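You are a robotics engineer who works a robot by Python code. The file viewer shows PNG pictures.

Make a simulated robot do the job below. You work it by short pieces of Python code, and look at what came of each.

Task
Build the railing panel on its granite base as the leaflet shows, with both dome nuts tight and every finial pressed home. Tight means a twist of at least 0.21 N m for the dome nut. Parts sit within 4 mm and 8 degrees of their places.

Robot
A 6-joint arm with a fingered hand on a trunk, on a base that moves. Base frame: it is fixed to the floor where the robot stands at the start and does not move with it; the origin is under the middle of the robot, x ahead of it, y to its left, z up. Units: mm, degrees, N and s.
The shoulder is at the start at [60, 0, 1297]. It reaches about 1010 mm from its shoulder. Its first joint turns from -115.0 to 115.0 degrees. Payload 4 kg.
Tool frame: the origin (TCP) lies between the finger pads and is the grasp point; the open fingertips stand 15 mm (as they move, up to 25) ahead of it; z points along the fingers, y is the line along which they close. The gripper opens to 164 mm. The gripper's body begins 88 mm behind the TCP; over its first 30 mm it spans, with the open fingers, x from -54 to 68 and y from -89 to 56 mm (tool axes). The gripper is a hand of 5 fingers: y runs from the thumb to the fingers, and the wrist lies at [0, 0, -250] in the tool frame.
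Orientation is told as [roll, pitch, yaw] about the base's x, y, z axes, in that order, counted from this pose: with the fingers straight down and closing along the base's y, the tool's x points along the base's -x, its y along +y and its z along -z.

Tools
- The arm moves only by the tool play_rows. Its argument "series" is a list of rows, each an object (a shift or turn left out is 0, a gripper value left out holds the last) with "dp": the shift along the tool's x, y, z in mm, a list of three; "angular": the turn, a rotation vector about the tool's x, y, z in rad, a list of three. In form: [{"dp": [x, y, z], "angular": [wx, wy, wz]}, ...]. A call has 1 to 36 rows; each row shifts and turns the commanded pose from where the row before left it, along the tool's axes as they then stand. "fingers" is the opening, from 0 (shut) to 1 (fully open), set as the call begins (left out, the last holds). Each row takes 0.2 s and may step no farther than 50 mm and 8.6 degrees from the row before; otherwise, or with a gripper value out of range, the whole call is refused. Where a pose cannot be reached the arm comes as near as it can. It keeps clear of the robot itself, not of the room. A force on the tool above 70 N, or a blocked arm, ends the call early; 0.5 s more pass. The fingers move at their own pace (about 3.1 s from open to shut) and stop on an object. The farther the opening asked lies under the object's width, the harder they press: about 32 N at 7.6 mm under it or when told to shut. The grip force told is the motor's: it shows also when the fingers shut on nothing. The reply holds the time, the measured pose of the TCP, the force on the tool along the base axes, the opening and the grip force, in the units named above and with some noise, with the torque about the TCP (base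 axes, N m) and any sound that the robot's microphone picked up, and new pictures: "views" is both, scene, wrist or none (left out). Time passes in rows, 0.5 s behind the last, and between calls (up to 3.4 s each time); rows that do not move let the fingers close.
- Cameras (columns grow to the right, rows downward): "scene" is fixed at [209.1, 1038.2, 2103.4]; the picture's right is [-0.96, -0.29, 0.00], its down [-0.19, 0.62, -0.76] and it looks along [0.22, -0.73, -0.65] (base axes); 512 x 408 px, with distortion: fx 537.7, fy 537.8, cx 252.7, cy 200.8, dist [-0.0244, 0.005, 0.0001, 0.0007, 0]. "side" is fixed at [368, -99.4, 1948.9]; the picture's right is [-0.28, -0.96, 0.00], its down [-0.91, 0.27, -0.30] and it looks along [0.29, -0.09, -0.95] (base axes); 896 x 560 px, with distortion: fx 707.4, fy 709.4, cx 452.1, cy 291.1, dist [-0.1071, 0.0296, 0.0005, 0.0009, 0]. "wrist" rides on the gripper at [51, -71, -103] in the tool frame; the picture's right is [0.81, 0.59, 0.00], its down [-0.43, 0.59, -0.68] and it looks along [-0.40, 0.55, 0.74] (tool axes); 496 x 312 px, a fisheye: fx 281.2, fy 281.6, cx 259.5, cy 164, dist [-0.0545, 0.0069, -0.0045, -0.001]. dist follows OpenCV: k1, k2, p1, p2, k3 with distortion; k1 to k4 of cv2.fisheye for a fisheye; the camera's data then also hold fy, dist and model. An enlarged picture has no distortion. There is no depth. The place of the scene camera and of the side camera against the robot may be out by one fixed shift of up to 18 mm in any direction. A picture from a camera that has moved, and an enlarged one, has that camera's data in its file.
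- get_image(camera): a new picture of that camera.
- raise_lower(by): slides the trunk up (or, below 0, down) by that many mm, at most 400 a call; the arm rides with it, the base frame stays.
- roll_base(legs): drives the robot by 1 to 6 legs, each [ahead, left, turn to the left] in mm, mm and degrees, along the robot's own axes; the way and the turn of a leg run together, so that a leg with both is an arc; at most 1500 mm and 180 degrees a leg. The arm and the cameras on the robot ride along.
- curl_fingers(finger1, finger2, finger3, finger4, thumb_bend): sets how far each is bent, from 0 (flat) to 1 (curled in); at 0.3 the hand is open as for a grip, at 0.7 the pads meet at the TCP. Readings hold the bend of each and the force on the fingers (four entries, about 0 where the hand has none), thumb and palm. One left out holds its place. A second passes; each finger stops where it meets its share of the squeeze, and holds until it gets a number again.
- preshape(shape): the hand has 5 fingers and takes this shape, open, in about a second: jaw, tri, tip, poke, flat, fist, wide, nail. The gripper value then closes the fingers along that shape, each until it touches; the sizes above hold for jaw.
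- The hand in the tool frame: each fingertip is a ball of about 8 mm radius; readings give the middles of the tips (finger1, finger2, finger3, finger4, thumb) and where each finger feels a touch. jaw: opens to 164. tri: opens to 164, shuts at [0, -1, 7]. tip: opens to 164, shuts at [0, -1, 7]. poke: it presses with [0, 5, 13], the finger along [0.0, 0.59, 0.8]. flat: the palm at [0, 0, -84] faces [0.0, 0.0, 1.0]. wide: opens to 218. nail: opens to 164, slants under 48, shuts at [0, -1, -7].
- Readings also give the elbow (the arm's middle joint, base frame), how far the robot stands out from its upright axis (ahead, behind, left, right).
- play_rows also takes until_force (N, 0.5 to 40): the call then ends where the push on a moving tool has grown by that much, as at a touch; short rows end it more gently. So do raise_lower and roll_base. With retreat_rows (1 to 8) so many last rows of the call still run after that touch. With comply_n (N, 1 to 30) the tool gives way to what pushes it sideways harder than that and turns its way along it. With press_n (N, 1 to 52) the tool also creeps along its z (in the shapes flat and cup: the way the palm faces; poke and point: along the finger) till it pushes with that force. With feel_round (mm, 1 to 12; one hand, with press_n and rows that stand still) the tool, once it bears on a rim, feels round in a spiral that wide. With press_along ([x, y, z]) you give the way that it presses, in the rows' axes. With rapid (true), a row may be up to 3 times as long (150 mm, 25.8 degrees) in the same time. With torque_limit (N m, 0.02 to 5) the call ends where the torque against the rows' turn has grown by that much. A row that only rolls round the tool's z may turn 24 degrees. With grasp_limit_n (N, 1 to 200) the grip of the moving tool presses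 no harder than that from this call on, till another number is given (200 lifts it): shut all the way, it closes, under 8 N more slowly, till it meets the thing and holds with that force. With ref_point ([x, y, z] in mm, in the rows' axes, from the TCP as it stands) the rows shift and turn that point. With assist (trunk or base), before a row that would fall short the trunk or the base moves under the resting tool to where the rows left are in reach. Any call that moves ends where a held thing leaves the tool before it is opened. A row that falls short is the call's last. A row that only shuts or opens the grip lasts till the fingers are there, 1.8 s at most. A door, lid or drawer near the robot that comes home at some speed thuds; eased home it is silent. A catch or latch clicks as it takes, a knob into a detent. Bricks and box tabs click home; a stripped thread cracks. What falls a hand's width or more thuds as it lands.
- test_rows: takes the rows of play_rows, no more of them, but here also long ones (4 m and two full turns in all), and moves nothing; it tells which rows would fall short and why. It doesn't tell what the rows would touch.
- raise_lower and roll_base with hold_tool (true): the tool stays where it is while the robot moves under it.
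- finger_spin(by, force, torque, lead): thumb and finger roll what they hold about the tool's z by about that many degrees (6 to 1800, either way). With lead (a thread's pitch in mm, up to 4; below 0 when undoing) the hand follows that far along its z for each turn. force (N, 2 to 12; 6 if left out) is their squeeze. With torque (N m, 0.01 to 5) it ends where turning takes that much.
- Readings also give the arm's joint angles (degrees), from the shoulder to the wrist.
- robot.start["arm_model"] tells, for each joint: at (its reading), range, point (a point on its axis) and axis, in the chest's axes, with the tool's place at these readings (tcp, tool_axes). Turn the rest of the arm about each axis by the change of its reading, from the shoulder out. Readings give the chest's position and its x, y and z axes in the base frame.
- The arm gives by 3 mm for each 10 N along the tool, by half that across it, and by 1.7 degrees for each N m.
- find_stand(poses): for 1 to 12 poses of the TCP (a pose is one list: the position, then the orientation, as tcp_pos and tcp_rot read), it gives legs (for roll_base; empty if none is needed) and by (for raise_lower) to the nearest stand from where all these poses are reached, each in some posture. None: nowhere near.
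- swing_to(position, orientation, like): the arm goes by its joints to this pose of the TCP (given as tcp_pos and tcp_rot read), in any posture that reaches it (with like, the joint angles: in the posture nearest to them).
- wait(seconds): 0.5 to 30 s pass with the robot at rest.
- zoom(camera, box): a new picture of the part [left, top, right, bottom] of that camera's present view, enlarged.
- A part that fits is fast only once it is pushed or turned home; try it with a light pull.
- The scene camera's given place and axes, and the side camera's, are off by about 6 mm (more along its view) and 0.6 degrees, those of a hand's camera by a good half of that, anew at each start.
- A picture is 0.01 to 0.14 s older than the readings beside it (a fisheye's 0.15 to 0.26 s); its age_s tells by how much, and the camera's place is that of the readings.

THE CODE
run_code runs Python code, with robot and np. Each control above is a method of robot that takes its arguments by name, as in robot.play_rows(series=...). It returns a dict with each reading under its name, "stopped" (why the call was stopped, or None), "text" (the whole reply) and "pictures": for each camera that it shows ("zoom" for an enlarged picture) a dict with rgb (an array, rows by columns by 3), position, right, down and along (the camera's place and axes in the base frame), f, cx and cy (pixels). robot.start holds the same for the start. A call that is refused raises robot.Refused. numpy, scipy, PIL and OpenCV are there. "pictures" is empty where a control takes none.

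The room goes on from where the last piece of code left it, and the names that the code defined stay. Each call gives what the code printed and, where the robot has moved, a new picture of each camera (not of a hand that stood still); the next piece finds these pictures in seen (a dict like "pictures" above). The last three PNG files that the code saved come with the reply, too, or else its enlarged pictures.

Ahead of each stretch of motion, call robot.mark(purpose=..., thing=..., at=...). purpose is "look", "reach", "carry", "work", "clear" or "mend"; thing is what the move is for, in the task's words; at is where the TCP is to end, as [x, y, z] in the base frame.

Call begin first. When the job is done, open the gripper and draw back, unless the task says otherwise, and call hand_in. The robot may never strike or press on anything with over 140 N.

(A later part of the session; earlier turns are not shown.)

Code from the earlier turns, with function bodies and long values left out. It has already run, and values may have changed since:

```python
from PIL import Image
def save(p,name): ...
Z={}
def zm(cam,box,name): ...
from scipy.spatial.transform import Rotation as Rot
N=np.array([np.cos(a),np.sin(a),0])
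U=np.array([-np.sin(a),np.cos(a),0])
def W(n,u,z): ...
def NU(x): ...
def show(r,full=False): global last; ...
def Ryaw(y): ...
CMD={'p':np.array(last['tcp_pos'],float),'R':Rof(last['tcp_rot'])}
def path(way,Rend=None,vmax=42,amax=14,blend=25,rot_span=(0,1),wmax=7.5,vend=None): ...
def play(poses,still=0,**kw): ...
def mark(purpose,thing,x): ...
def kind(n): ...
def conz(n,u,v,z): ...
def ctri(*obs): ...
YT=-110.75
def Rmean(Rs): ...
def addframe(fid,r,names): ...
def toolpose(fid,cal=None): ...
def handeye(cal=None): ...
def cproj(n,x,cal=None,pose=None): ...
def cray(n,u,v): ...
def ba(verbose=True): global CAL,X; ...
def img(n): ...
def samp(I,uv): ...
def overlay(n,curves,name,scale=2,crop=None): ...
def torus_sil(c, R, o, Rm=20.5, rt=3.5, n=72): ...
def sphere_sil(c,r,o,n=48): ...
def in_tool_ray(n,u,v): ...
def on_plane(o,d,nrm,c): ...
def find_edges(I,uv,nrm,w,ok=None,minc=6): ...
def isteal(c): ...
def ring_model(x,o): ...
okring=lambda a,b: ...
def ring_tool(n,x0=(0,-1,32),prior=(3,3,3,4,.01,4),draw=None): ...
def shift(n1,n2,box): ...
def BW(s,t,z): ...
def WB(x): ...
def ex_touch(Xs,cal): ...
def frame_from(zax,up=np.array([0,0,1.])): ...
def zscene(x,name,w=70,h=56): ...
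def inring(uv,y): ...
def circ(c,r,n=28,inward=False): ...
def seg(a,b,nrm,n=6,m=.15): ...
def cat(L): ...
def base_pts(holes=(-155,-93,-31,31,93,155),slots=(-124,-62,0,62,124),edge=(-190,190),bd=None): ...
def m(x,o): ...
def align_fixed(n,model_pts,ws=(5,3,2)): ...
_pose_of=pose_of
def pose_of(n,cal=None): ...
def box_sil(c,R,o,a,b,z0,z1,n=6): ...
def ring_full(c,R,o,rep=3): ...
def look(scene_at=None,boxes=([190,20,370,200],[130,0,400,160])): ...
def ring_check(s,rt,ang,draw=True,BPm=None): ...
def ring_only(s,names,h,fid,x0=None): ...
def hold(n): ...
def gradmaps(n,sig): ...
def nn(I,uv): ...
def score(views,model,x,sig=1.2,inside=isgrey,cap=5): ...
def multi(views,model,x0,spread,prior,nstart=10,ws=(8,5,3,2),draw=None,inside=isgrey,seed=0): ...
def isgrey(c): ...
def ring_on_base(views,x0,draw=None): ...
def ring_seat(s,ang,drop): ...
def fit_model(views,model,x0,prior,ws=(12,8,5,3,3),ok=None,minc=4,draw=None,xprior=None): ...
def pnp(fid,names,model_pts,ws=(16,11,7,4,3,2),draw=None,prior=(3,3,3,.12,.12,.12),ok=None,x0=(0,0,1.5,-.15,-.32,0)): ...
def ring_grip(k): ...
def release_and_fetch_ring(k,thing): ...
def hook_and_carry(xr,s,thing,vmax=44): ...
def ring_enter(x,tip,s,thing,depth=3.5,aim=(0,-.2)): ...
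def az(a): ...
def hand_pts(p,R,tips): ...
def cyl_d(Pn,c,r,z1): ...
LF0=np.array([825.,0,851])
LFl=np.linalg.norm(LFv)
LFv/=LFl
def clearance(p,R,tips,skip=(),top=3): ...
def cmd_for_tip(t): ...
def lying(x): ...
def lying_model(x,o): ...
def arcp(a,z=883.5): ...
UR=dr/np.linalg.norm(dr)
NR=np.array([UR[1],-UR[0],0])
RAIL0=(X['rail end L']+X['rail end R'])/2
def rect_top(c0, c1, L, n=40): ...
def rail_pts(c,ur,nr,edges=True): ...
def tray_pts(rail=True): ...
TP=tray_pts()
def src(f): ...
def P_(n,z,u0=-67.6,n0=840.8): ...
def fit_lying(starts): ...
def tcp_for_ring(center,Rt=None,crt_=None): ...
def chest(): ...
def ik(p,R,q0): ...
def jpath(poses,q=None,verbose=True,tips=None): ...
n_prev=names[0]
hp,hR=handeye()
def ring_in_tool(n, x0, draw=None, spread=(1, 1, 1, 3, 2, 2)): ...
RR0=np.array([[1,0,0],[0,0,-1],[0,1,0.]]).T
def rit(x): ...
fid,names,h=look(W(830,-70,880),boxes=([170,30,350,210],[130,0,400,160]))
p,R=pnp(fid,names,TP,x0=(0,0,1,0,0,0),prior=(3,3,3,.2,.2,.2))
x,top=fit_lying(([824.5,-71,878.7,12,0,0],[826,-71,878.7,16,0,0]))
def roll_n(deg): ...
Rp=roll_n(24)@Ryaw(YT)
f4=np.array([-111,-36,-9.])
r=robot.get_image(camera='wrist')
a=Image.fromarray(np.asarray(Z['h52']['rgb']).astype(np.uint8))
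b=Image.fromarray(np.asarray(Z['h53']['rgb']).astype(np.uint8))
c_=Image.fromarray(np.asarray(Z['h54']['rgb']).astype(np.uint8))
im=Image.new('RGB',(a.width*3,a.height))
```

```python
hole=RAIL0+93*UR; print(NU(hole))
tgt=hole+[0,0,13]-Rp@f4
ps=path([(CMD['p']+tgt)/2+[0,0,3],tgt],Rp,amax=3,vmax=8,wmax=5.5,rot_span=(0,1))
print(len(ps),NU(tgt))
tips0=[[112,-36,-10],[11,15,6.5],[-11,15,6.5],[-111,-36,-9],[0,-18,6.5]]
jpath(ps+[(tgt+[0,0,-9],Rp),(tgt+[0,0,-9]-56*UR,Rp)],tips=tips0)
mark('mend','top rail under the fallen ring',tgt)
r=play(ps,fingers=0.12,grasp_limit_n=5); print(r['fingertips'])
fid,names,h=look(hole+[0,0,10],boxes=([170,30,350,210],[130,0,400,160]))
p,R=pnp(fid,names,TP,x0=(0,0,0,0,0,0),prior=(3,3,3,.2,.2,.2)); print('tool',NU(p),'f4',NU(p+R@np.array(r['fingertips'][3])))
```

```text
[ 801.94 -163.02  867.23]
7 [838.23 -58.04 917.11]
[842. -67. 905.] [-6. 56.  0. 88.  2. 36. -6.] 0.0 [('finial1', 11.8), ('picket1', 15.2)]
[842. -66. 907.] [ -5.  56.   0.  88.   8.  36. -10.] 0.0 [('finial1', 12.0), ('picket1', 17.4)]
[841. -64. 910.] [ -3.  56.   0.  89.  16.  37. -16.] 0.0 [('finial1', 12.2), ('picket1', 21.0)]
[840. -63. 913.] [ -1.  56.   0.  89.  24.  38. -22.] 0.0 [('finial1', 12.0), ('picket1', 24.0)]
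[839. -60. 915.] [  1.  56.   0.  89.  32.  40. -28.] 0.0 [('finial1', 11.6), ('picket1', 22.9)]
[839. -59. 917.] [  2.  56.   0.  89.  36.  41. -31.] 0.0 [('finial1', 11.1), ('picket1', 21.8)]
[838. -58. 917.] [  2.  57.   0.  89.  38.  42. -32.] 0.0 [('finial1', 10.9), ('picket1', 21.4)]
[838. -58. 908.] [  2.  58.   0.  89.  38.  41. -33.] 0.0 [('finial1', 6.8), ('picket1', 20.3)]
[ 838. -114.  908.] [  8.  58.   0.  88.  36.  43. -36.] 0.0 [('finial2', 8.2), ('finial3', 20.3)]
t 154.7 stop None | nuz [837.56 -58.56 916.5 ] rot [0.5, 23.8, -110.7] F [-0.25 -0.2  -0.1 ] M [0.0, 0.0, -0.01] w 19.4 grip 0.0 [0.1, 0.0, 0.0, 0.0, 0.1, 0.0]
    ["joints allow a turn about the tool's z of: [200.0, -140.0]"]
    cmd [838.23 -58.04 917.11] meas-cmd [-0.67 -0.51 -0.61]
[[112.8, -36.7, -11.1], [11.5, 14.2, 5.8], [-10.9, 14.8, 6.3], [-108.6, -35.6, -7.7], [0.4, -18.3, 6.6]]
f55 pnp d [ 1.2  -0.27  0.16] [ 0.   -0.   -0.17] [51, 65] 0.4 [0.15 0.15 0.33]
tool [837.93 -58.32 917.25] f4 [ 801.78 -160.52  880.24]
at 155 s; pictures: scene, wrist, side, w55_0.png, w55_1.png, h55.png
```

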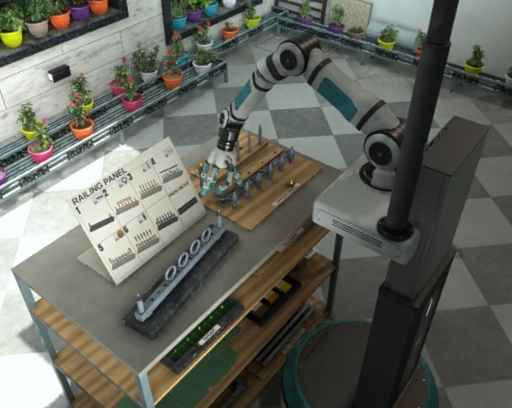

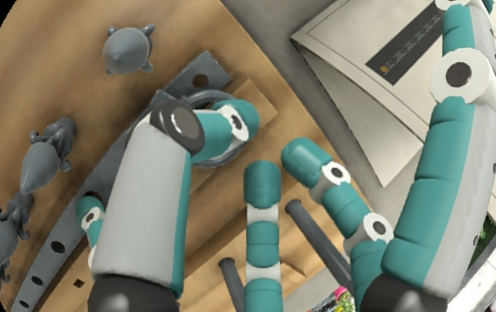

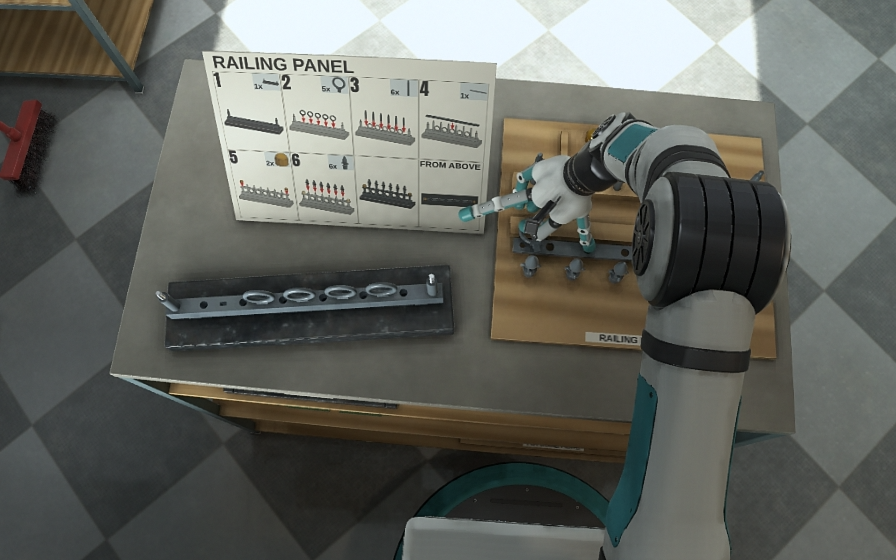

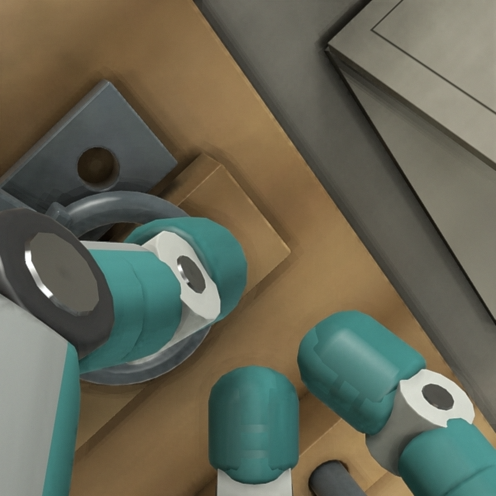

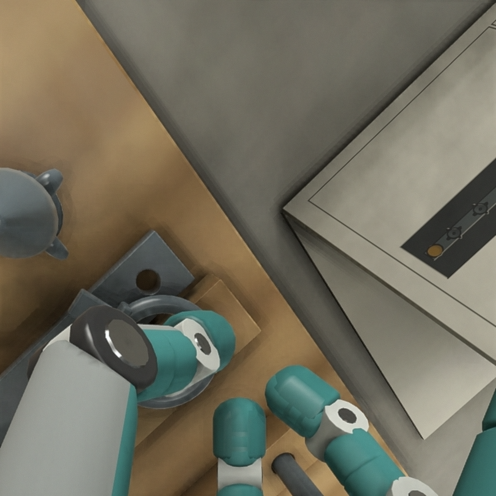

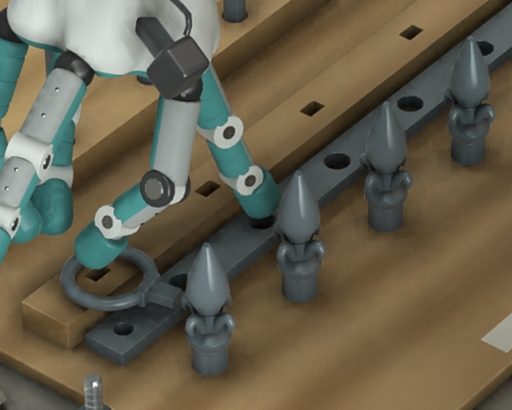

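```python
p0=CMD['p'].copy(); d1=p0-2.3*U+[0,0,-10.2]
ps=[(p0-1.5*U+[0,0,-3],Rp),(p0-2.3*U+[0,0,-7],Rp),(p0-2.3*U+[0,0,-9.5],Rp),(d1,Rp)]
CMD['p']=d1; ps+=path([d1-58*UR],amax=3.5,vmax=10,vend=4); CMD['p']=p0
mark('mend','top rail under the fallen ring',ps[-1][0])
r=play(ps); print(len(ps),r['fingertips'],r['touch'])
fid,names,h=look(W(810,-120,880),boxes=([170,30,350,210],[130,0,400,160]))
```

```text
t 157.8 stop None | nuz [ 837.6  -119.22  906.1 ] rot [-0.2, 23.3, -111.0] F [-0.56 -0.21  2.8 ] M [-0.37, 0.29, -0.03] w 19.4 grip 0.0 [0.0, 0.1, 0.0, 4.2, 0.0, 0.1]
    ['touch: [-, -, -, [-120.1, -35.5, -8.0], -]', "joints allow a turn about the tool's z of: [210.0, -130.0]"]
    cmd [ 837.93 -118.34  906.91] meas-cmd [-0.33 -0.88 -0.81]
13 [[112.8, -36.7, -11.1], [11.5, 14.2, 5.8], [-10.9, 14.8, 6.3], [-112.2, -36.4, -9.8], [0.4, -18.3, 6.6]] [None, None, None, [-120.1, -35.5, -8.0], None]
at 158 s; pictures: scene, wrist, side, w56_0.png, w56_1.png, h56.png
```

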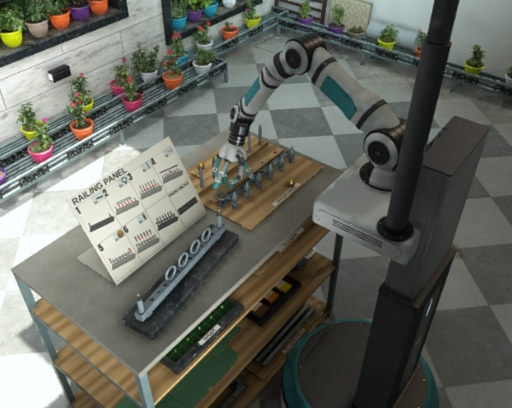

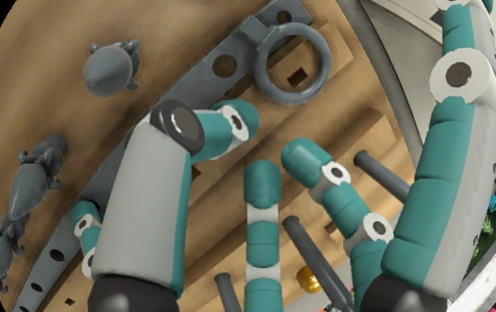

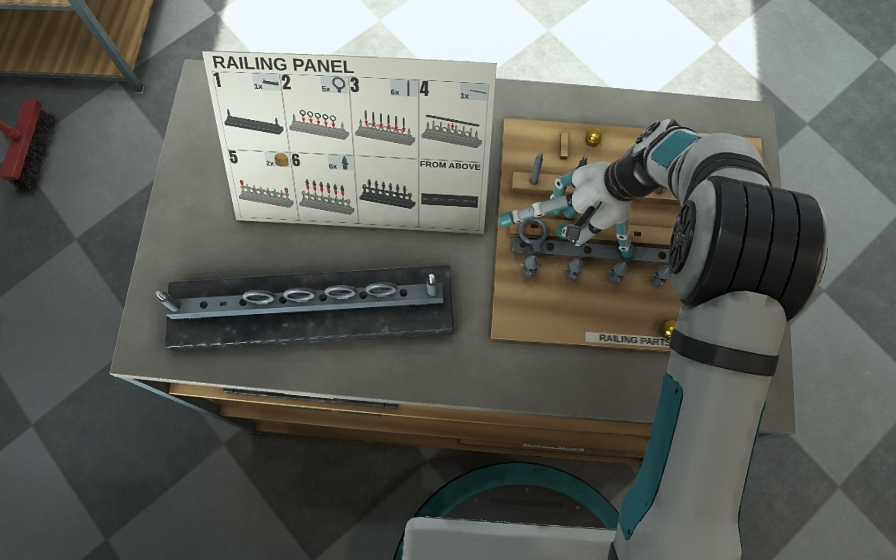

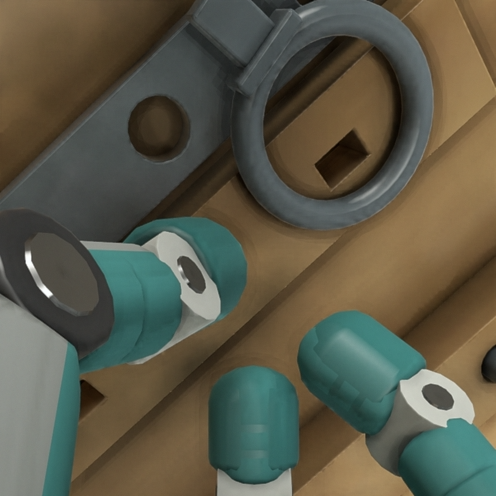

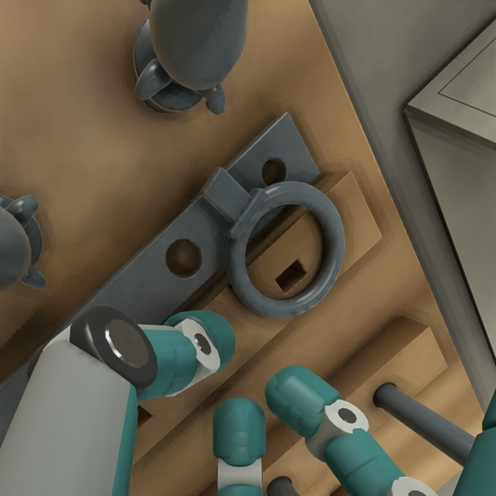

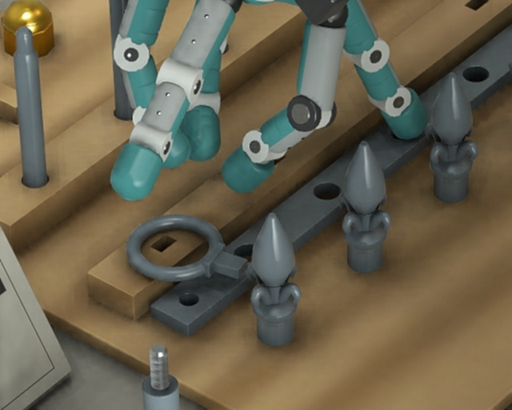

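```python
zm('side',[400,190,560,370],'sd_a'); zm('side',[130,170,520,380],'sd_b')
zscene(W(770,40,860),'sc_a',w=90,h=72)
print(LF0,LFv,LFl)
for n in ('sd_a','sd_b','sc_a'): print(n,Z[n]['rgb'].shape)
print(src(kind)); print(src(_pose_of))
```

```text
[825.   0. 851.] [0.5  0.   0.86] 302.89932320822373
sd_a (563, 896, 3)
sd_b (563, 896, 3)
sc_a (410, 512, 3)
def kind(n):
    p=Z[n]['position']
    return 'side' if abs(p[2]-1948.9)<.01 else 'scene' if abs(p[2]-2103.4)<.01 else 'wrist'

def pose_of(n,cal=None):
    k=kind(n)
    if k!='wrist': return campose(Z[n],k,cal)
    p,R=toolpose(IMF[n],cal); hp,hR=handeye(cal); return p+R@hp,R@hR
at 158 s; pictures: sd_a.png, sd_b.png, sc_a.png
```

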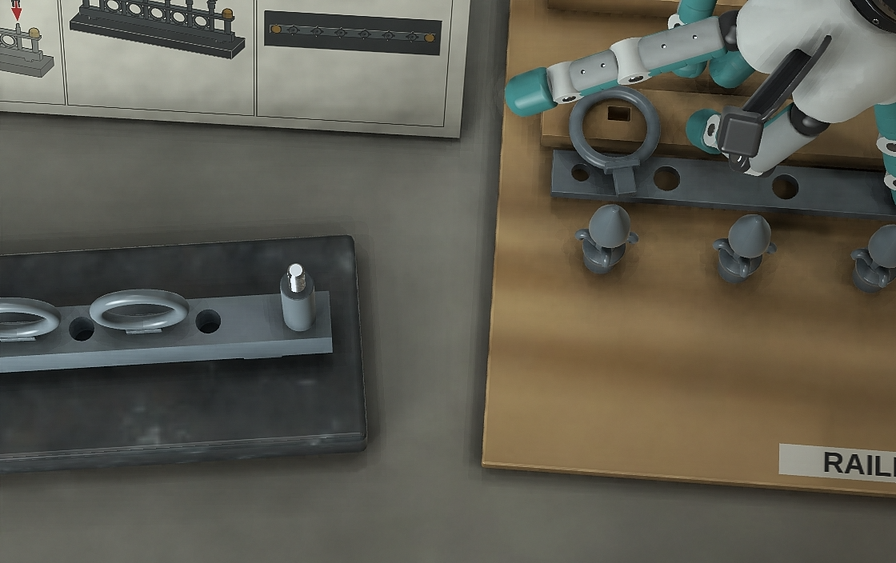

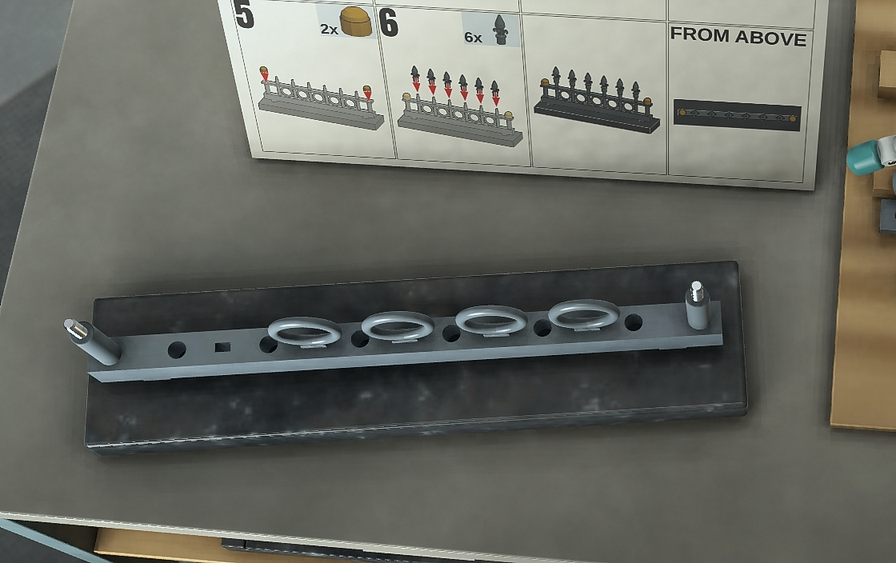

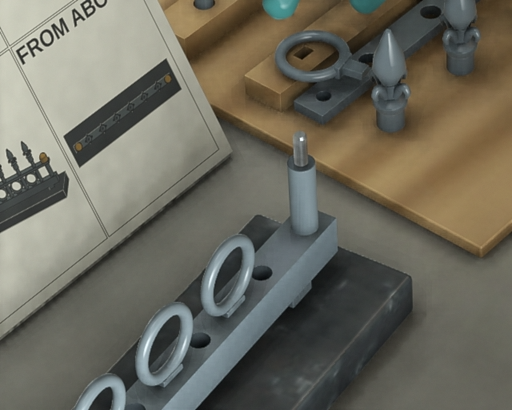

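```python
print('granite far right',*[ (NU(a),e) for a,e in [ctri(('sd_a',353,235),('sc_a',258,214))]])
print('granite near right',*[ (NU(a),e) for a,e in [ctri(('sd_a',365,434),('sc_a',412,276))]])
for nm,uv in (('gr FR',(738,261)),('gr FL',(95,298)),('gr NL',(86,445)),('gr NR',(745,402))): q=conz('sd_b',*uv,879); print(nm,NU(q),WB(q))
print('leaflet corner',*[ (NU(a),e) for a,e in [ctri(('sd_a',460,138),('sc_a',231,155))]])
for uv in ((814,190),(252,158)): print('leaflet bottom',NU(conz('sd_b',*uv,853)))
print('tray corner',*[ (NU(a),e) for a,e in [ctri(('sd_a',483,463),('sc_a',481,253))]])
for uv in ((483,463),(497,225),(510,20)): print('tray left',NU(conz('sd_a',*uv,859.7)))
for uv in ((553,150),(552,193),(580,173),(667,179),(785,187)): print('rail',NU(conz('sd_a',*uv,867.2)))
```

```text
granite far right (array([754.72,  60.05, 878.19]), np.float64(0.14340503618692926))
granite near right (array([649.28,  46.06, 878.52]), np.float64(0.6666055752905522))
gr FR [754.15  59.75 879.  ] [-229.53   53.28  -38.01]
gr FL [693.54 513.47 879.  ] [228.22  54.38 -38.01]
gr NL [587.42 498.76 879.  ] [227.95 -52.75 -38.01]
gr NR [650.71  47.25 879.  ] [-227.97  -50.9   -38.01]
leaflet corner (array([823.59,   8.02, 851.47]), np.float64(0.1991670729850722))
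leaflet bottom [823.31   8.34 853.  ]
leaflet bottom [818.93 429.54 853.  ]
tray corner (array([645.09, -14.29, 854.27]), np.float64(0.2347662003616834))
tray left [643.96 -13.99 859.7 ]
tray left [772.41 -14.15 859.7 ]
tray left [890.43 -14.8  859.7 ]
rail [813.66 -40.99 867.2 ]
rail [789.48 -41.58 867.2 ]
rail [801.72 -55.7  867.2 ]
rail [ 801.63 -101.28  867.2 ]
rail [ 801.57 -162.96  867.2 ]
at 158 s; pictures: none, as the robot has not moved
```

```python
zscene(W(670,-15,857),'sc_t',w=40,h=32)
zm('side',[470,310,530,350],'sd_t')
zscene(W(800,-15,857),'sc_t2',w=40,h=32)
```

```text
at 158 s; pictures: sc_t.png, sd_t.png, sc_t2.png
```

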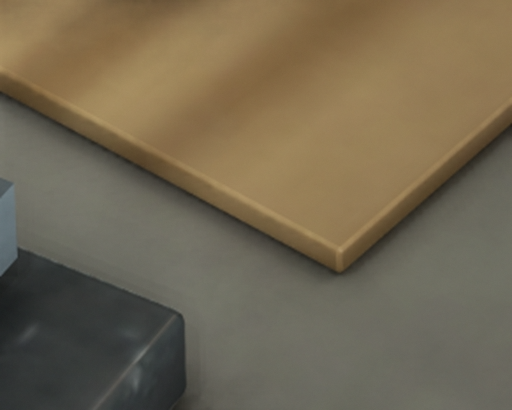

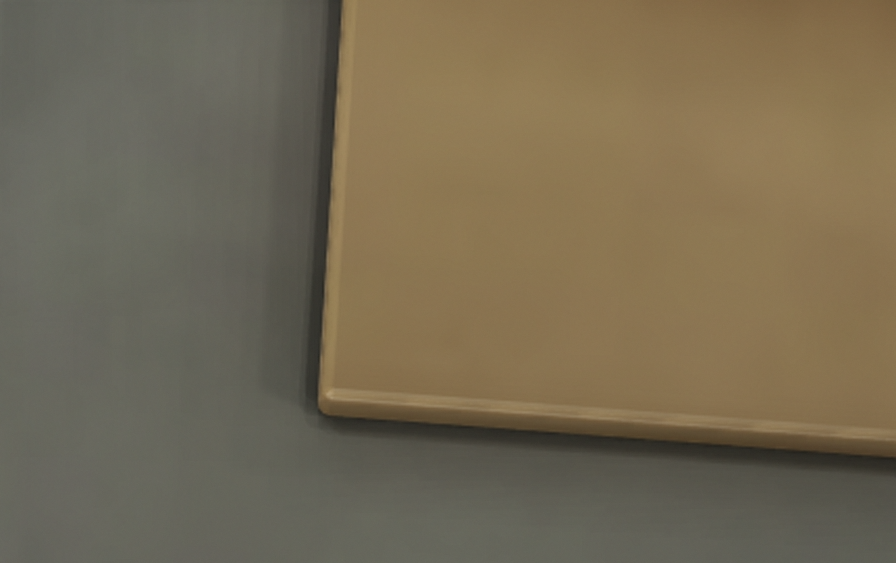

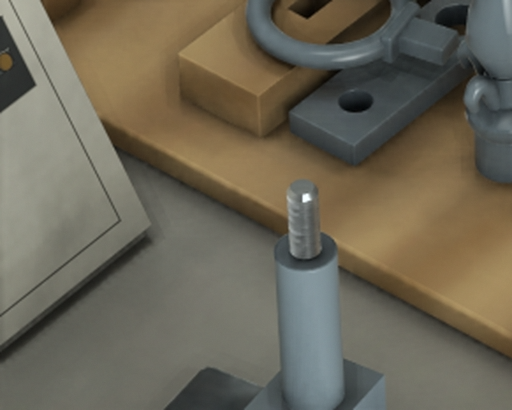

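```python
def hgt(n,x,v_top,v_bot):
    a=cproj(n,x)[0]; b=cproj(n,x-np.array([0,0,10.]))[0]; return (v_bot-v_top)/(b[1]-a[1])*10
print('tray',hgt('sc_t',W(645,-14,859),248,272),'granite',hgt('sc_t',W(650,46,878),314,392))
print('rail',hgt('sc_t2',W(790,-41,867),145,166),'block',hgt('sc_t2',W(818,-34,875),94,136))
print(ctri(('sc_t',340,248),('sd_t',325,393)),NU(ctri(('sc_t',340,248),('sd_t',325,393))[0]),NU(ctri(('sc_t',340,272),('sd_t',321,415))[0]))
```

```text
tray 8.697091318556577 granite 27.774939602506095
rail 7.6536394812391615 block 15.245079445378277
(array([ 598.12, -239.67,  860.24]), np.float64(0.18417431704884735)) [644.2  -13.9  860.24] [643.92 -13.82 851.7 ]
at 158 s; pictures: none, as the robot has not moved
```

```python
p0=CMD['p'].copy()
ps=path([p0+70*UR+[0,0,-.3]],amax=3,vmax=11,vend=4)
jpath(ps[-2:])
mark('mend','top rail under the fallen ring',ps[-1][0])
r=play(ps); print(len(ps),r['fingertips'],r['touch'])
zscene(W(810,-60,880),'sc_a',w=80,h=64); zm('side',[400,190,560,370],'sd_a')
```

```text
[838. -51. 907.] [  1.  58.   0.  88.  39.  41. -32.] 0.0 [('finial1', 6.2), ('finial2', 22.4)]
[838. -48. 907.] [  1.  58.   0.  88.  39.  41. -32.] 0.0 [('finial1', 6.4), ('finial2', 21.6)]
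t 160.3 stop None | nuz [835.24 -48.42 904.7 ] rot [0.1, 23.4, -110.5] F [ 1.02 -0.15  3.  ] M [-0.24, 0.11, 0.14] w 19.4 grip 0.0 [0.0, 0.1, 0.0, 2.8, 0.0, 0.1]
    ['touch: [-, -, -, [-119.8, -40.2, -10.8], -]', "joints allow a turn about the tool's z of: [200.0, -140.0]"]
    cmd [838.29 -48.34 906.61] meas-cmd [-3.05 -0.08 -1.91]
10 [[112.8, -36.7, -11.1], [11.5, 14.2, 5.8], [-10.9, 14.8, 6.3], [-114.9, -36.6, -13.0], [0.4, -18.3, 6.6]] [None, None, None, [-119.8, -40.2, -10.8], None]
at 160 s; pictures: scene, wrist, side, sc_a.png, sd_a.png
```

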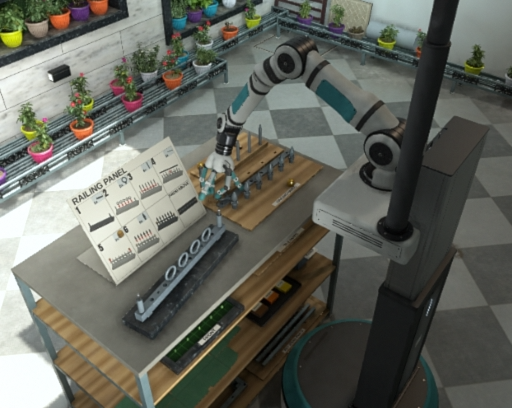

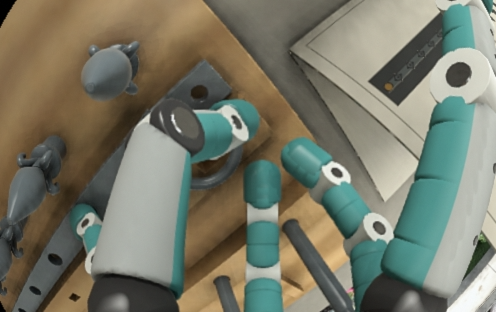

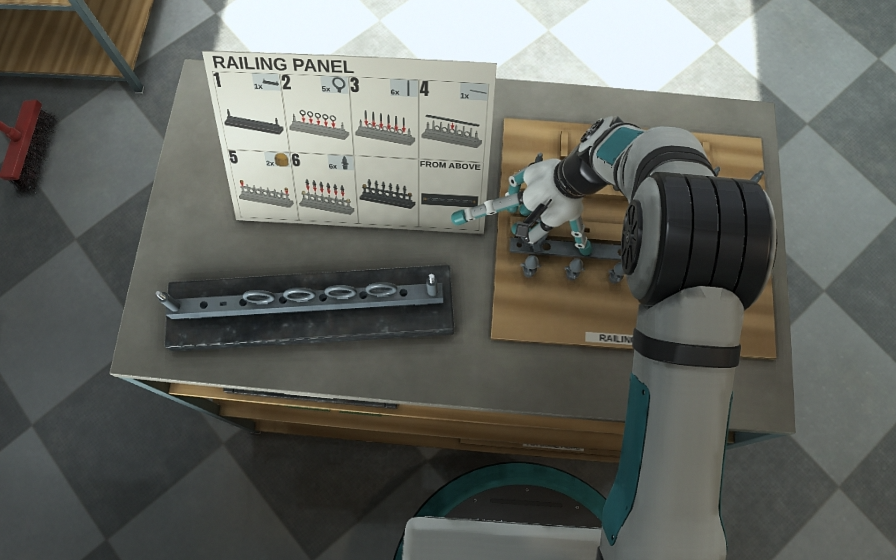

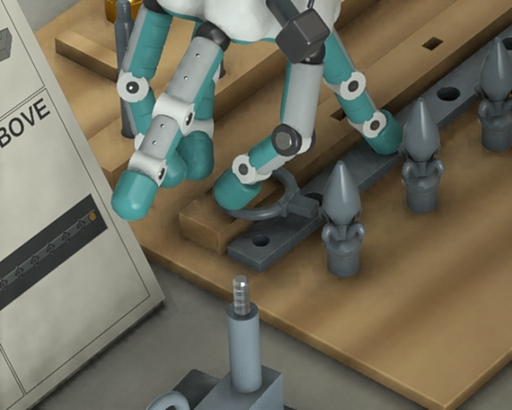

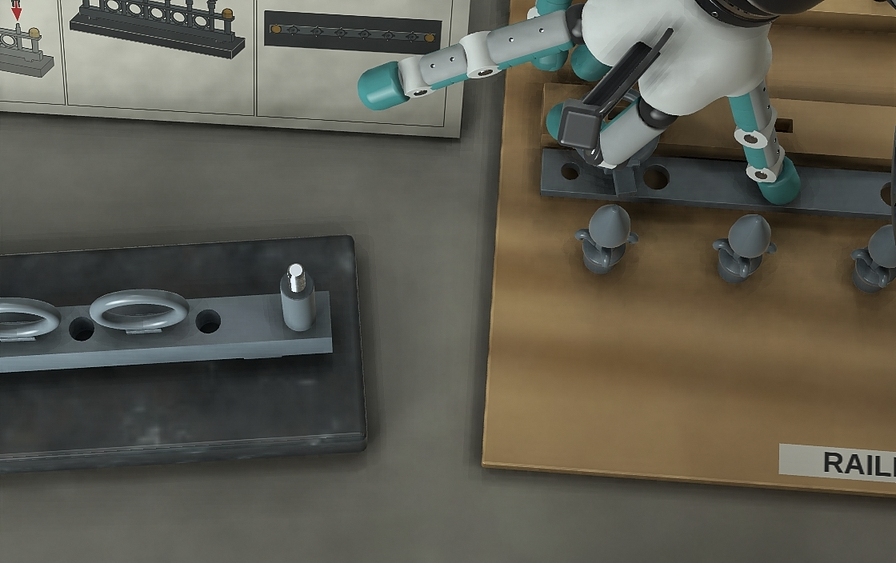

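```python
for uv in ((542,149),(541,192),(570,171),(657,177)): print('rail',NU(conz('sd_a',*uv,867.2)))
RAIL1=RAIL0+5.6*UR+0.7*N
mid=RAIL1+62*UR
tgt=mid-42.6*N+[0,0,5.5+6.5+11]
p0=CMD['p'].copy()
ps=path([p0+[0,0,58],W(765,-180,968),tgt+[0,0,45],tgt],Ryaw(YT),vmax=26,amax=8,vend=5,blend=[35,30,15],rot_span=(.12,.7))
print(len(ps),NU(tgt))
def tips_at(w):
    r_=w/2+8; return [[112,-36,-10],[.59*r_,.81*r_,6.5],[-.59*r_,.81*r_,6.5],[-112,-36,-10],[0,-r_,6.5]]
q=np.array(last['joint angles'])
for k,(p_,R_) in enumerate(ps):
    w=min(89,19+53*.2*(k+1)); print(NU(p_).round(0),round(w),clearance(p_,R_,tips_at(w)))
```

```text
rail [813.81 -35.19 867.2 ]
rail [789.63 -35.82 867.2 ]
rail [802.47 -50.42 867.2 ]
rail [802.37 -96.02 867.2 ]
15 [ 759.91 -188.42  890.23]
[838. -48. 912.] 30 [('finial1', 7.6), ('leaflet', 20.9), ('finial2', 21.9)]
[838. -48. 924.] 40 [('finial1', 10.8), ('leaflet', 18.0), ('picket1', 20.9)]
[837. -50. 944.] 51 [('finial1', 14.1), ('leaflet', 17.9), ('picket1', 19.9)]
[830. -64. 962.] 61 [('finial1', 18.9), ('finial2', 23.9), ('finial3', 26.5)]
[818. -84. 966.] 72 [('finial3', 7.6), ('finial1', 16.2), ('picket2', 32.3)]
[ 806. -106.  966.] 83 [('finial3', 8.6), ('finial1', 22.9), ('finial2', 23.1)]
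[ 795. -127.  967.] 89 [('finial2', 17.0), ('finial3', 20.5), ('finial4', 27.0)]
[ 783. -148.  967.] 89 [('finial2', 20.2), ('finial4', 25.0), ('finial3', 40.8)]
[ 771. -169.  967.] 89 [('finial4', 32.4), ('finial2', 33.7), ('finial1', 36.6)]
[ 763. -184.  953.] 89 [('finial1', 23.2), ('finial4', 25.2), ('finial3', 25.4)]
[ 760. -188.  931.] 89 [('finial1', 10.7), ('finial4', 15.0), ('finial3', 21.3)]
[ 760. -188.  914.] 89 [('finial4', 6.9), ('finial1', 9.5), ('finial3', 21.1)]
[ 760. -188.  901.] 89 [('finial4', 2.6), ('finial1', 9.5), ('finial2', 19.6)]
[ 760. -188.  893.] 89 [('finial4', 1.3), ('finial1', 9.5), ('finial2', 14.2)]
[ 760. -188.  890.] 89 [('finial4', 1.0), ('finial1', 9.5), ('finial2', 12.3)]
at 160 s; pictures: none, as the robot has not moved
```

```python
mark('mend','top rail under the fallen ring',tgt)
r=play(ps,fingers=89/164); print(r['fingertips'])
fid,names,h=look(mid+[0,0,10],boxes=([190,100,370,280],[150,60,470,312]))
```

```text
t 163.8 stop None | nuz [ 757.71 -188.03  889.7 ] rot [0.2, 0.0, -110.7] F [-0.83 -0.63  0.2 ] M [-0.02, -0.01, 0.0] w 87.9 grip 0.1 [0.0, 0.1, 0.0, 0.0, 0.0, 0.0]
    ["joints allow a turn about the tool's z of: [170.0, -160.0]"]
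    cmd [ 759.91 -188.42  890.23] meas-cmd [-2.21  0.39 -0.53]
[[112.8, -36.7, -11.1], [30.8, 42.4, 6.0], [-29.7, 42.0, 7.0], [-109.4, -34.5, -7.1], [0.2, -51.7, 7.6]]
at 164 s; pictures: scene, wrist, side, w57_0.png, w57_1.png, h57.png
```

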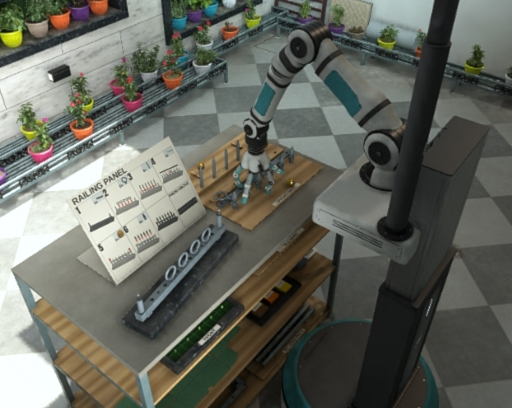

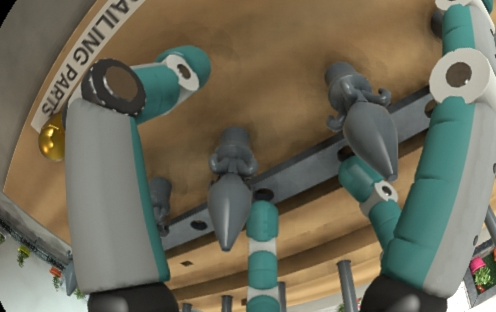

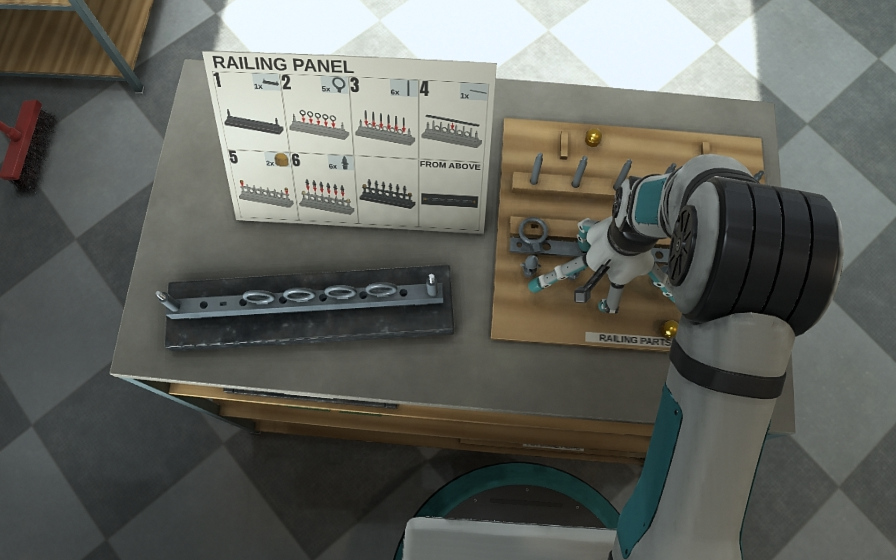

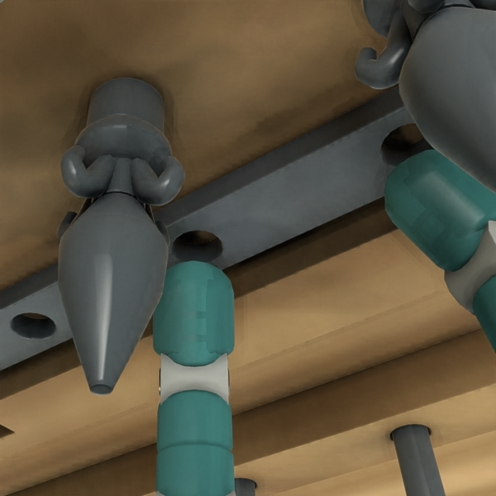

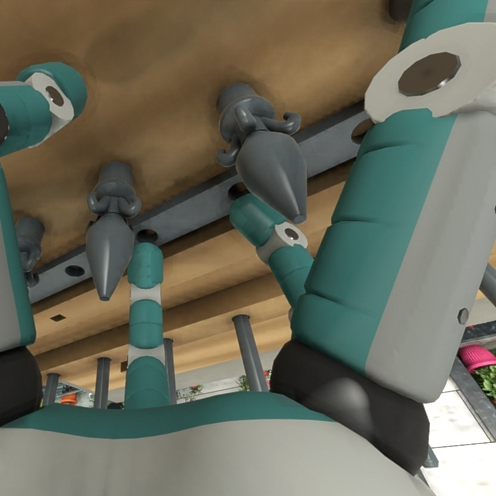

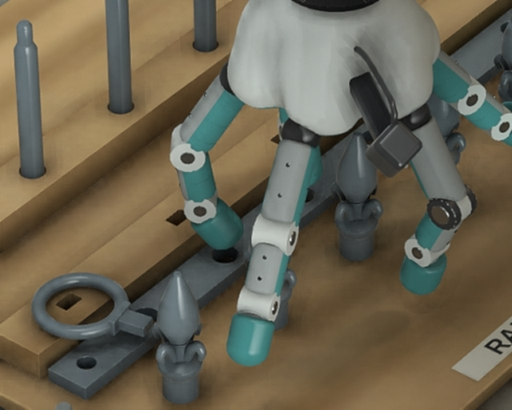

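```python
def tray_with(railc,ur=None):
    ur=UR if ur is None else ur; nr=np.cross(ur,[0,0,1.])
    return cat(rect_top(X['ringblock corner'],X['rb FL'],420)+rect_top(X['pb NL'],X['pb FL'],420)+rail_pts(railc,ur,nr))
TP1=tray_with(RAIL1)
p,R=pnp(fid,names,TP1,x0=(0,0,0,0,0,0),prior=(3,3,3,.2,.2,.2),draw=['o2.png','o3.png']); print('tool',NU(p))
for k in (1,2,4): print(NU(p+R@np.array(last['fingertips'][k])))
print(NU(RAIL1+93*UR),NU(RAIL1+31*UR))
```

```text
f57 pnp d [ 0.58 -0.45  1.06] [ 0.06  0.26 -0.08] [111, 188] 0.44 [0.13 0.12 0.2 ]
tool [ 757.76 -188.29  891.1 ]
[ 800.26 -157.63  885.07]
[ 799.66 -218.13  884.08]
[ 706.06 -187.93  883.52]
[ 802.67 -157.42  867.23] [ 802.35 -219.42  867.23]
at 164 s; pictures: o2.png, o3.png
```

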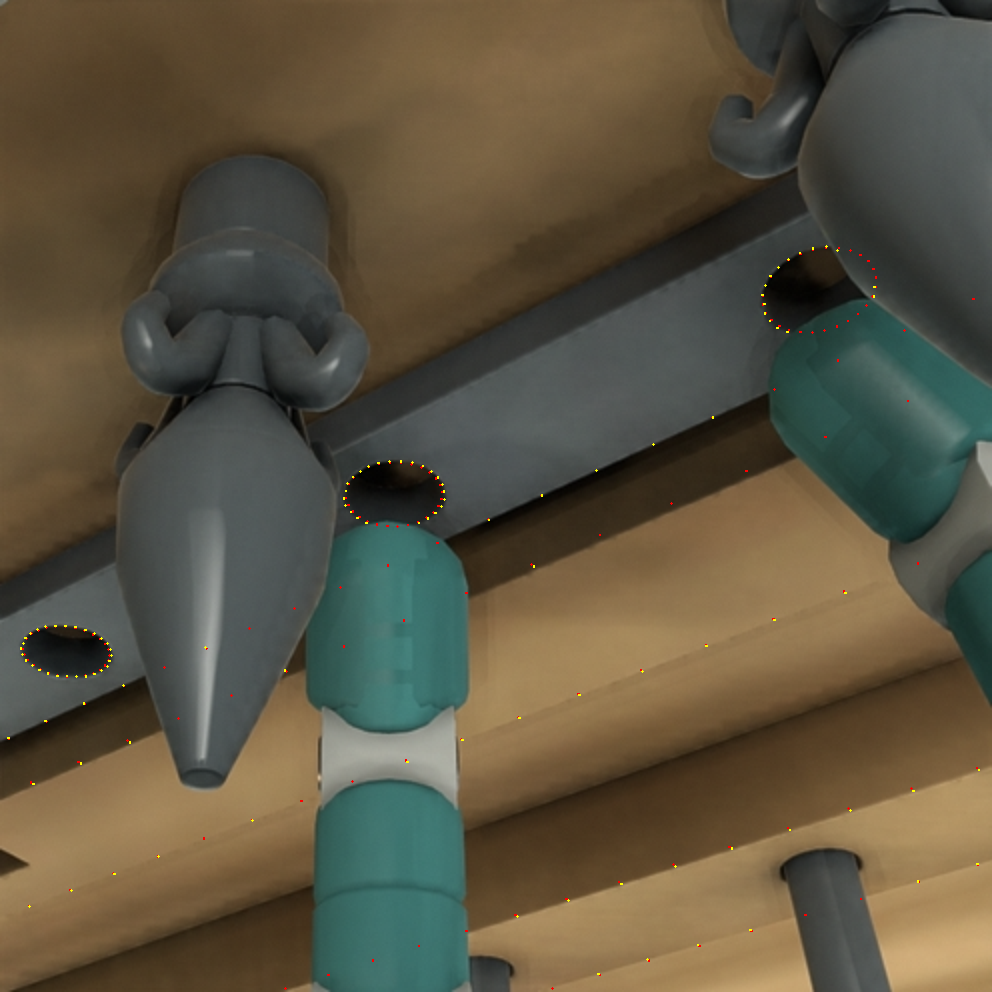

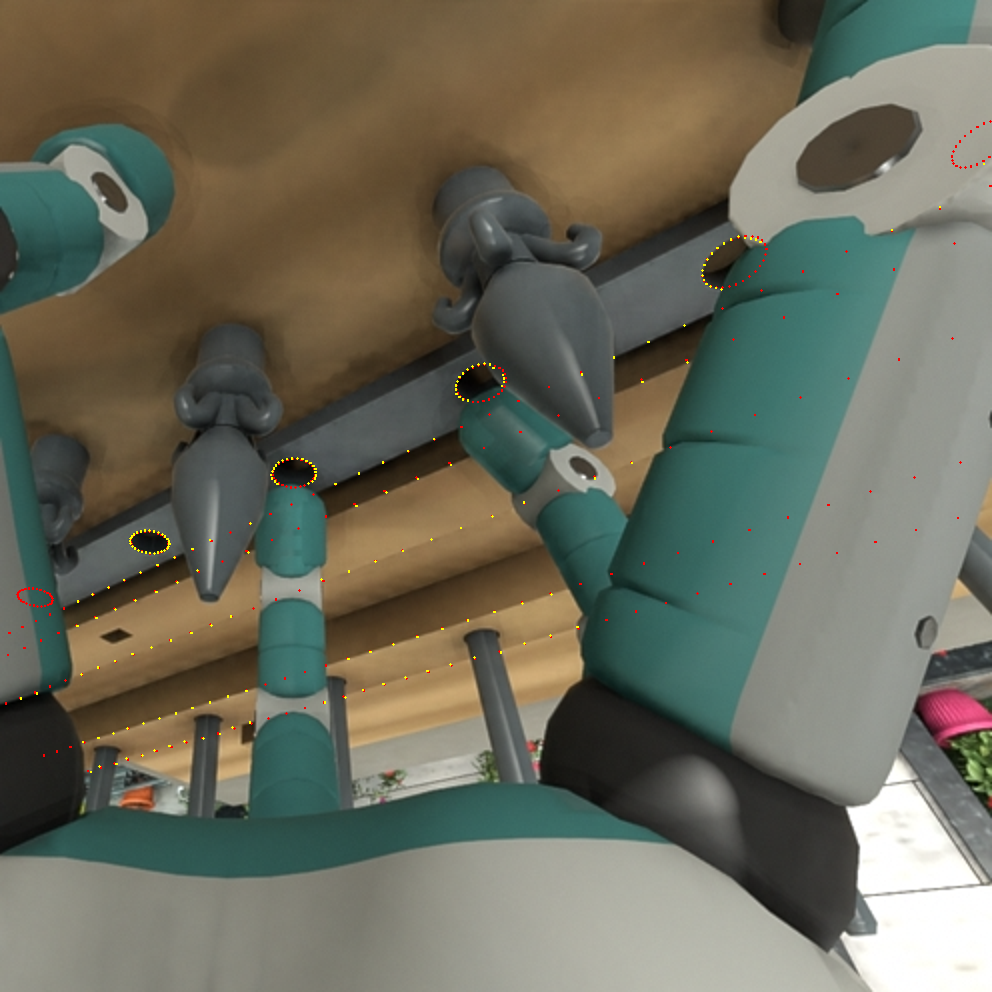

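```python
def joint(n,fid,uv,azim,side=9):
    p,R=toolpose(fid); o,d=cray(n,*uv); o=R.T@(o-p); d=R.T@d
    e=np.array([np.cos(np.radians(azim)),np.sin(np.radians(azim)),0]); nr=np.array([-e[1],e[0],0]); nr*=np.sign(nr@o)
    t=(side-o@nr)/(d@nr); q=o+t*d; return round(q@e,1),round(q[2],1)
align_fixed('h57',TP1)
print('w88 f2',joint('h57','f57',(187,157),54),joint('h57','f57',(200,210),54))
print('w88 th',joint('h57','f57',(445,212),270,10),joint('h57','f57',(420,252),270))
print('w20 f2',joint('h50','f50',(135,137),54),joint('h50','f50',(168,182),54))
print('w20 th',joint('h50','f50',(326,157),270,10),joint('h50','f50',(281,185),270))
print('w9 f2',joint('h52','f52',(135,134),54),joint('h52','f52',(170,177),54))
print('w9 th',joint('h52','f52',(304,149),270,10),joint('h52','f52',(265,174),270))
print('w2 f2',joint('h54','f54',(156,116),54))
print('w2 th',joint('h54','f54',(304,133),270,10),joint('h54','f54',(266,163),270))
# the same from the wrist camera
for n,f,uv in (('w57_1','f57',(290,233)),('w55_0','f55',(435,397)),('w50_0','f50',(439,398)),('w51_0','f51',(423,395)),('w54_0','f54',(399,387))): print(n,'f2 distal',joint(n,f,uv,54))
for n,f,uv in (('w57_1','f57',(53,96)),('w55_0','f55',(191,273)),('w51_0','f51',(223,311)),('w54_0','f54',(219,304))): print(n,'th distal',joint(n,f,uv,270))
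zm('side',[690,190,830,330],'sd_r')
```

```text
h57 shift [-0.14  0.31] [219] 0.54
w88 f2 (np.float64(71.0), np.float64(-44.8)) (np.float64(65.2), np.float64(-12.0))
w88 th (np.float64(75.9), np.float64(-48.0)) (np.float64(60.9), np.float64(-15.4))
w20 f2 (np.float64(49.1), np.float64(-38.7)) (np.float64(34.9), np.float64(-9.0))
w20 th (np.float64(55.9), np.float64(-40.7)) (np.float64(29.5), np.float64(-13.0))
w9 f2 (np.float64(47.6), np.float64(-39.8)) (np.float64(32.3), np.float64(-11.4))
w9 th (np.float64(45.2), np.float64(-41.3)) (np.float64(22.3), np.float64(-16.8))
w2 f2 (np.float64(37.7), np.float64(-39.5))
w2 th (np.float64(44.9), np.float64(-40.8)) (np.float64(22.5), np.float64(-13.4))
w57_1 f2 distal (np.float64(63.0), np.float64(-12.7))
w55_0 f2 distal (np.float64(32.9), np.float64(-9.5))
w50_0 f2 distal (np.float64(33.7), np.float64(-9.5))
w51_0 f2 distal (np.float64(30.3), np.float64(-9.7))
w54_0 f2 distal (np.float64(25.4), np.float64(-9.1))
w57_1 th distal (np.float64(58.1), np.float64(-17.7))
w55_0 th distal (np.float64(29.8), np.float64(-14.0))
w51_0 th distal (np.float64(21.7), np.float64(-14.9))
w54_0 th distal (np.float64(22.8), np.float64(-14.2))
at 164 s; pictures: sd_r.png
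```

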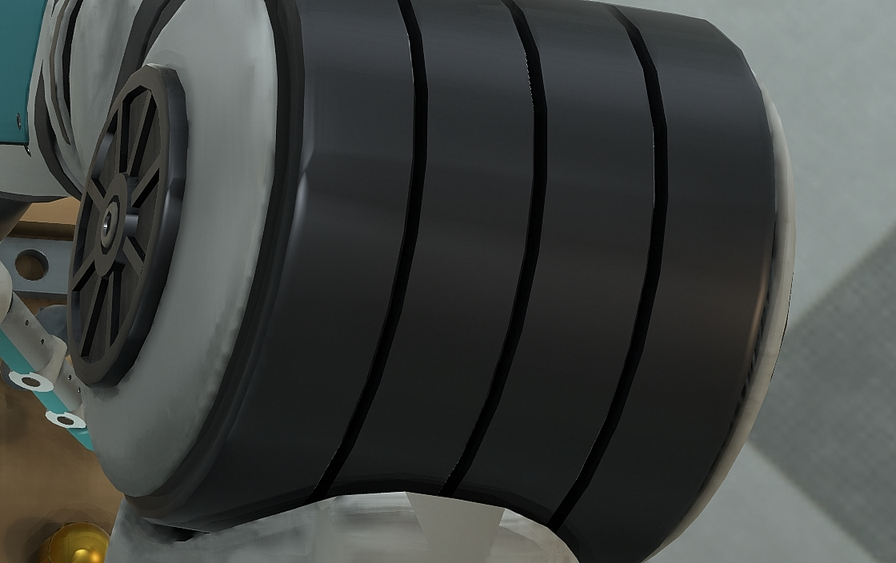

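```python
p0=CMD['p'].copy(); g=p0+1.0*N-0.5*U+[0,0,-17]
mark('mend','top rail under the fallen ring',g)
r=play(path([p0+1.0*N-0.5*U+[0,0,-6],g],amax=3,vmax=5.5,vend=2.5,blend=3)); print(r['fingertips'],r['touch'])
```

```text
t 165.3 stop None | nuz [ 760.74 -189.56  876.2 ] rot [1.1, 0.0, -110.7] F [-3.58  0.15 10.7 ] M [-0.21, -0.44, 0.04] w 86.6 grip 0.0 [0.0, 6.2, 7.1, 0.1, 0.0, 0.1]
    ['touch: [-, [30.0, 45.3, 10.3], [-32.3, 45.3, 10.3], -, -]', "joints allow a turn about the tool's z of: [170.0, -160.0]"]
    cmd [ 760.91 -188.92  873.23] meas-cmd [-0.17 -0.64  2.97]
[[112.8, -36.7, -11.1], [30.1, 40.5, 5.4], [-30.0, 40.3, 6.4], [-110.5, -35.9, -8.6], [0.2, -51.7, 7.6]] [None, [30.0, 45.3, 10.3], [-32.3, 45.3, 10.3], None, None]
at 165 s; pictures: scene, wrist, side
```

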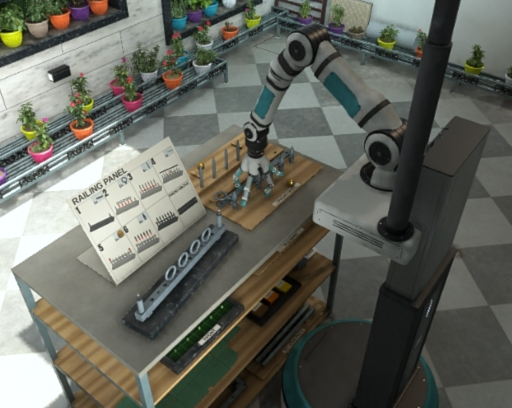

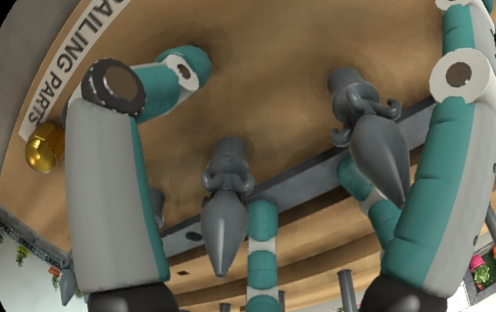

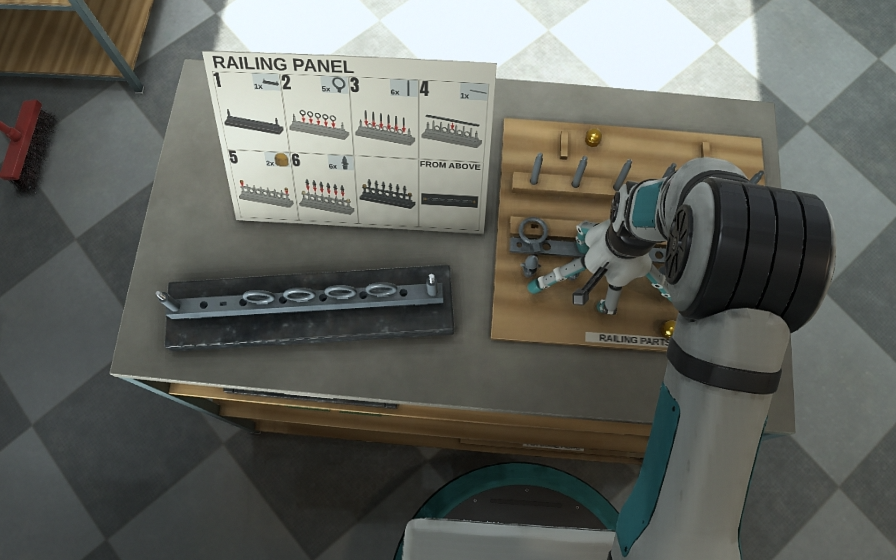

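```python
p0=CMD['p'].copy(); g=p0-15*N-52*U
mark('mend','top rail under the fallen ring',p0-21*N-65*U)
r=play(path([p0-4*N-6*U,g],amax=3,vmax=10,vend=4,blend=4)); print(r['fingertips'],r['touch'])
fid,names,h=look(W(790,-160,870),boxes=([190,100,370,280],[150,60,470,312]))
zm('side',[480,200,660,330],'sd_a'); zscene(W(790,-380,870),'sc_b',w=80,h=64)
```

```text
t 167.4 stop None | nuz [ 747.5  -240.47  875.6 ] rot [1.3, 0.1, -110.3] F [2.68 3.68 8.  ] M [-0.15, -0.36, 0.14] w 87.9 grip 0.1 [0.0, 6.7, 10.7, 0.1, 0.1, 0.0]
    ['touch: [-, [30.3, 41.8, 10.4], [-34.0, 44.5, 10.5], -, -]', "joints allow a turn about the tool's z of: [180.0, -160.0]"]
    cmd [ 745.91 -240.92  873.23] meas-cmd [1.59 0.45 2.37]
[[112.8, -36.7, -11.1], [28.7, 42.4, 7.1], [-30.9, 43.8, 7.0], [-110.5, -35.9, -8.6], [0.2, -51.7, 7.6]] [None, [30.3, 41.8, 10.4], [-34.0, 44.5, 10.5], None, None]
at 167 s; pictures: scene, wrist, side, h58.png, sd_a.png, sc_b.png
```

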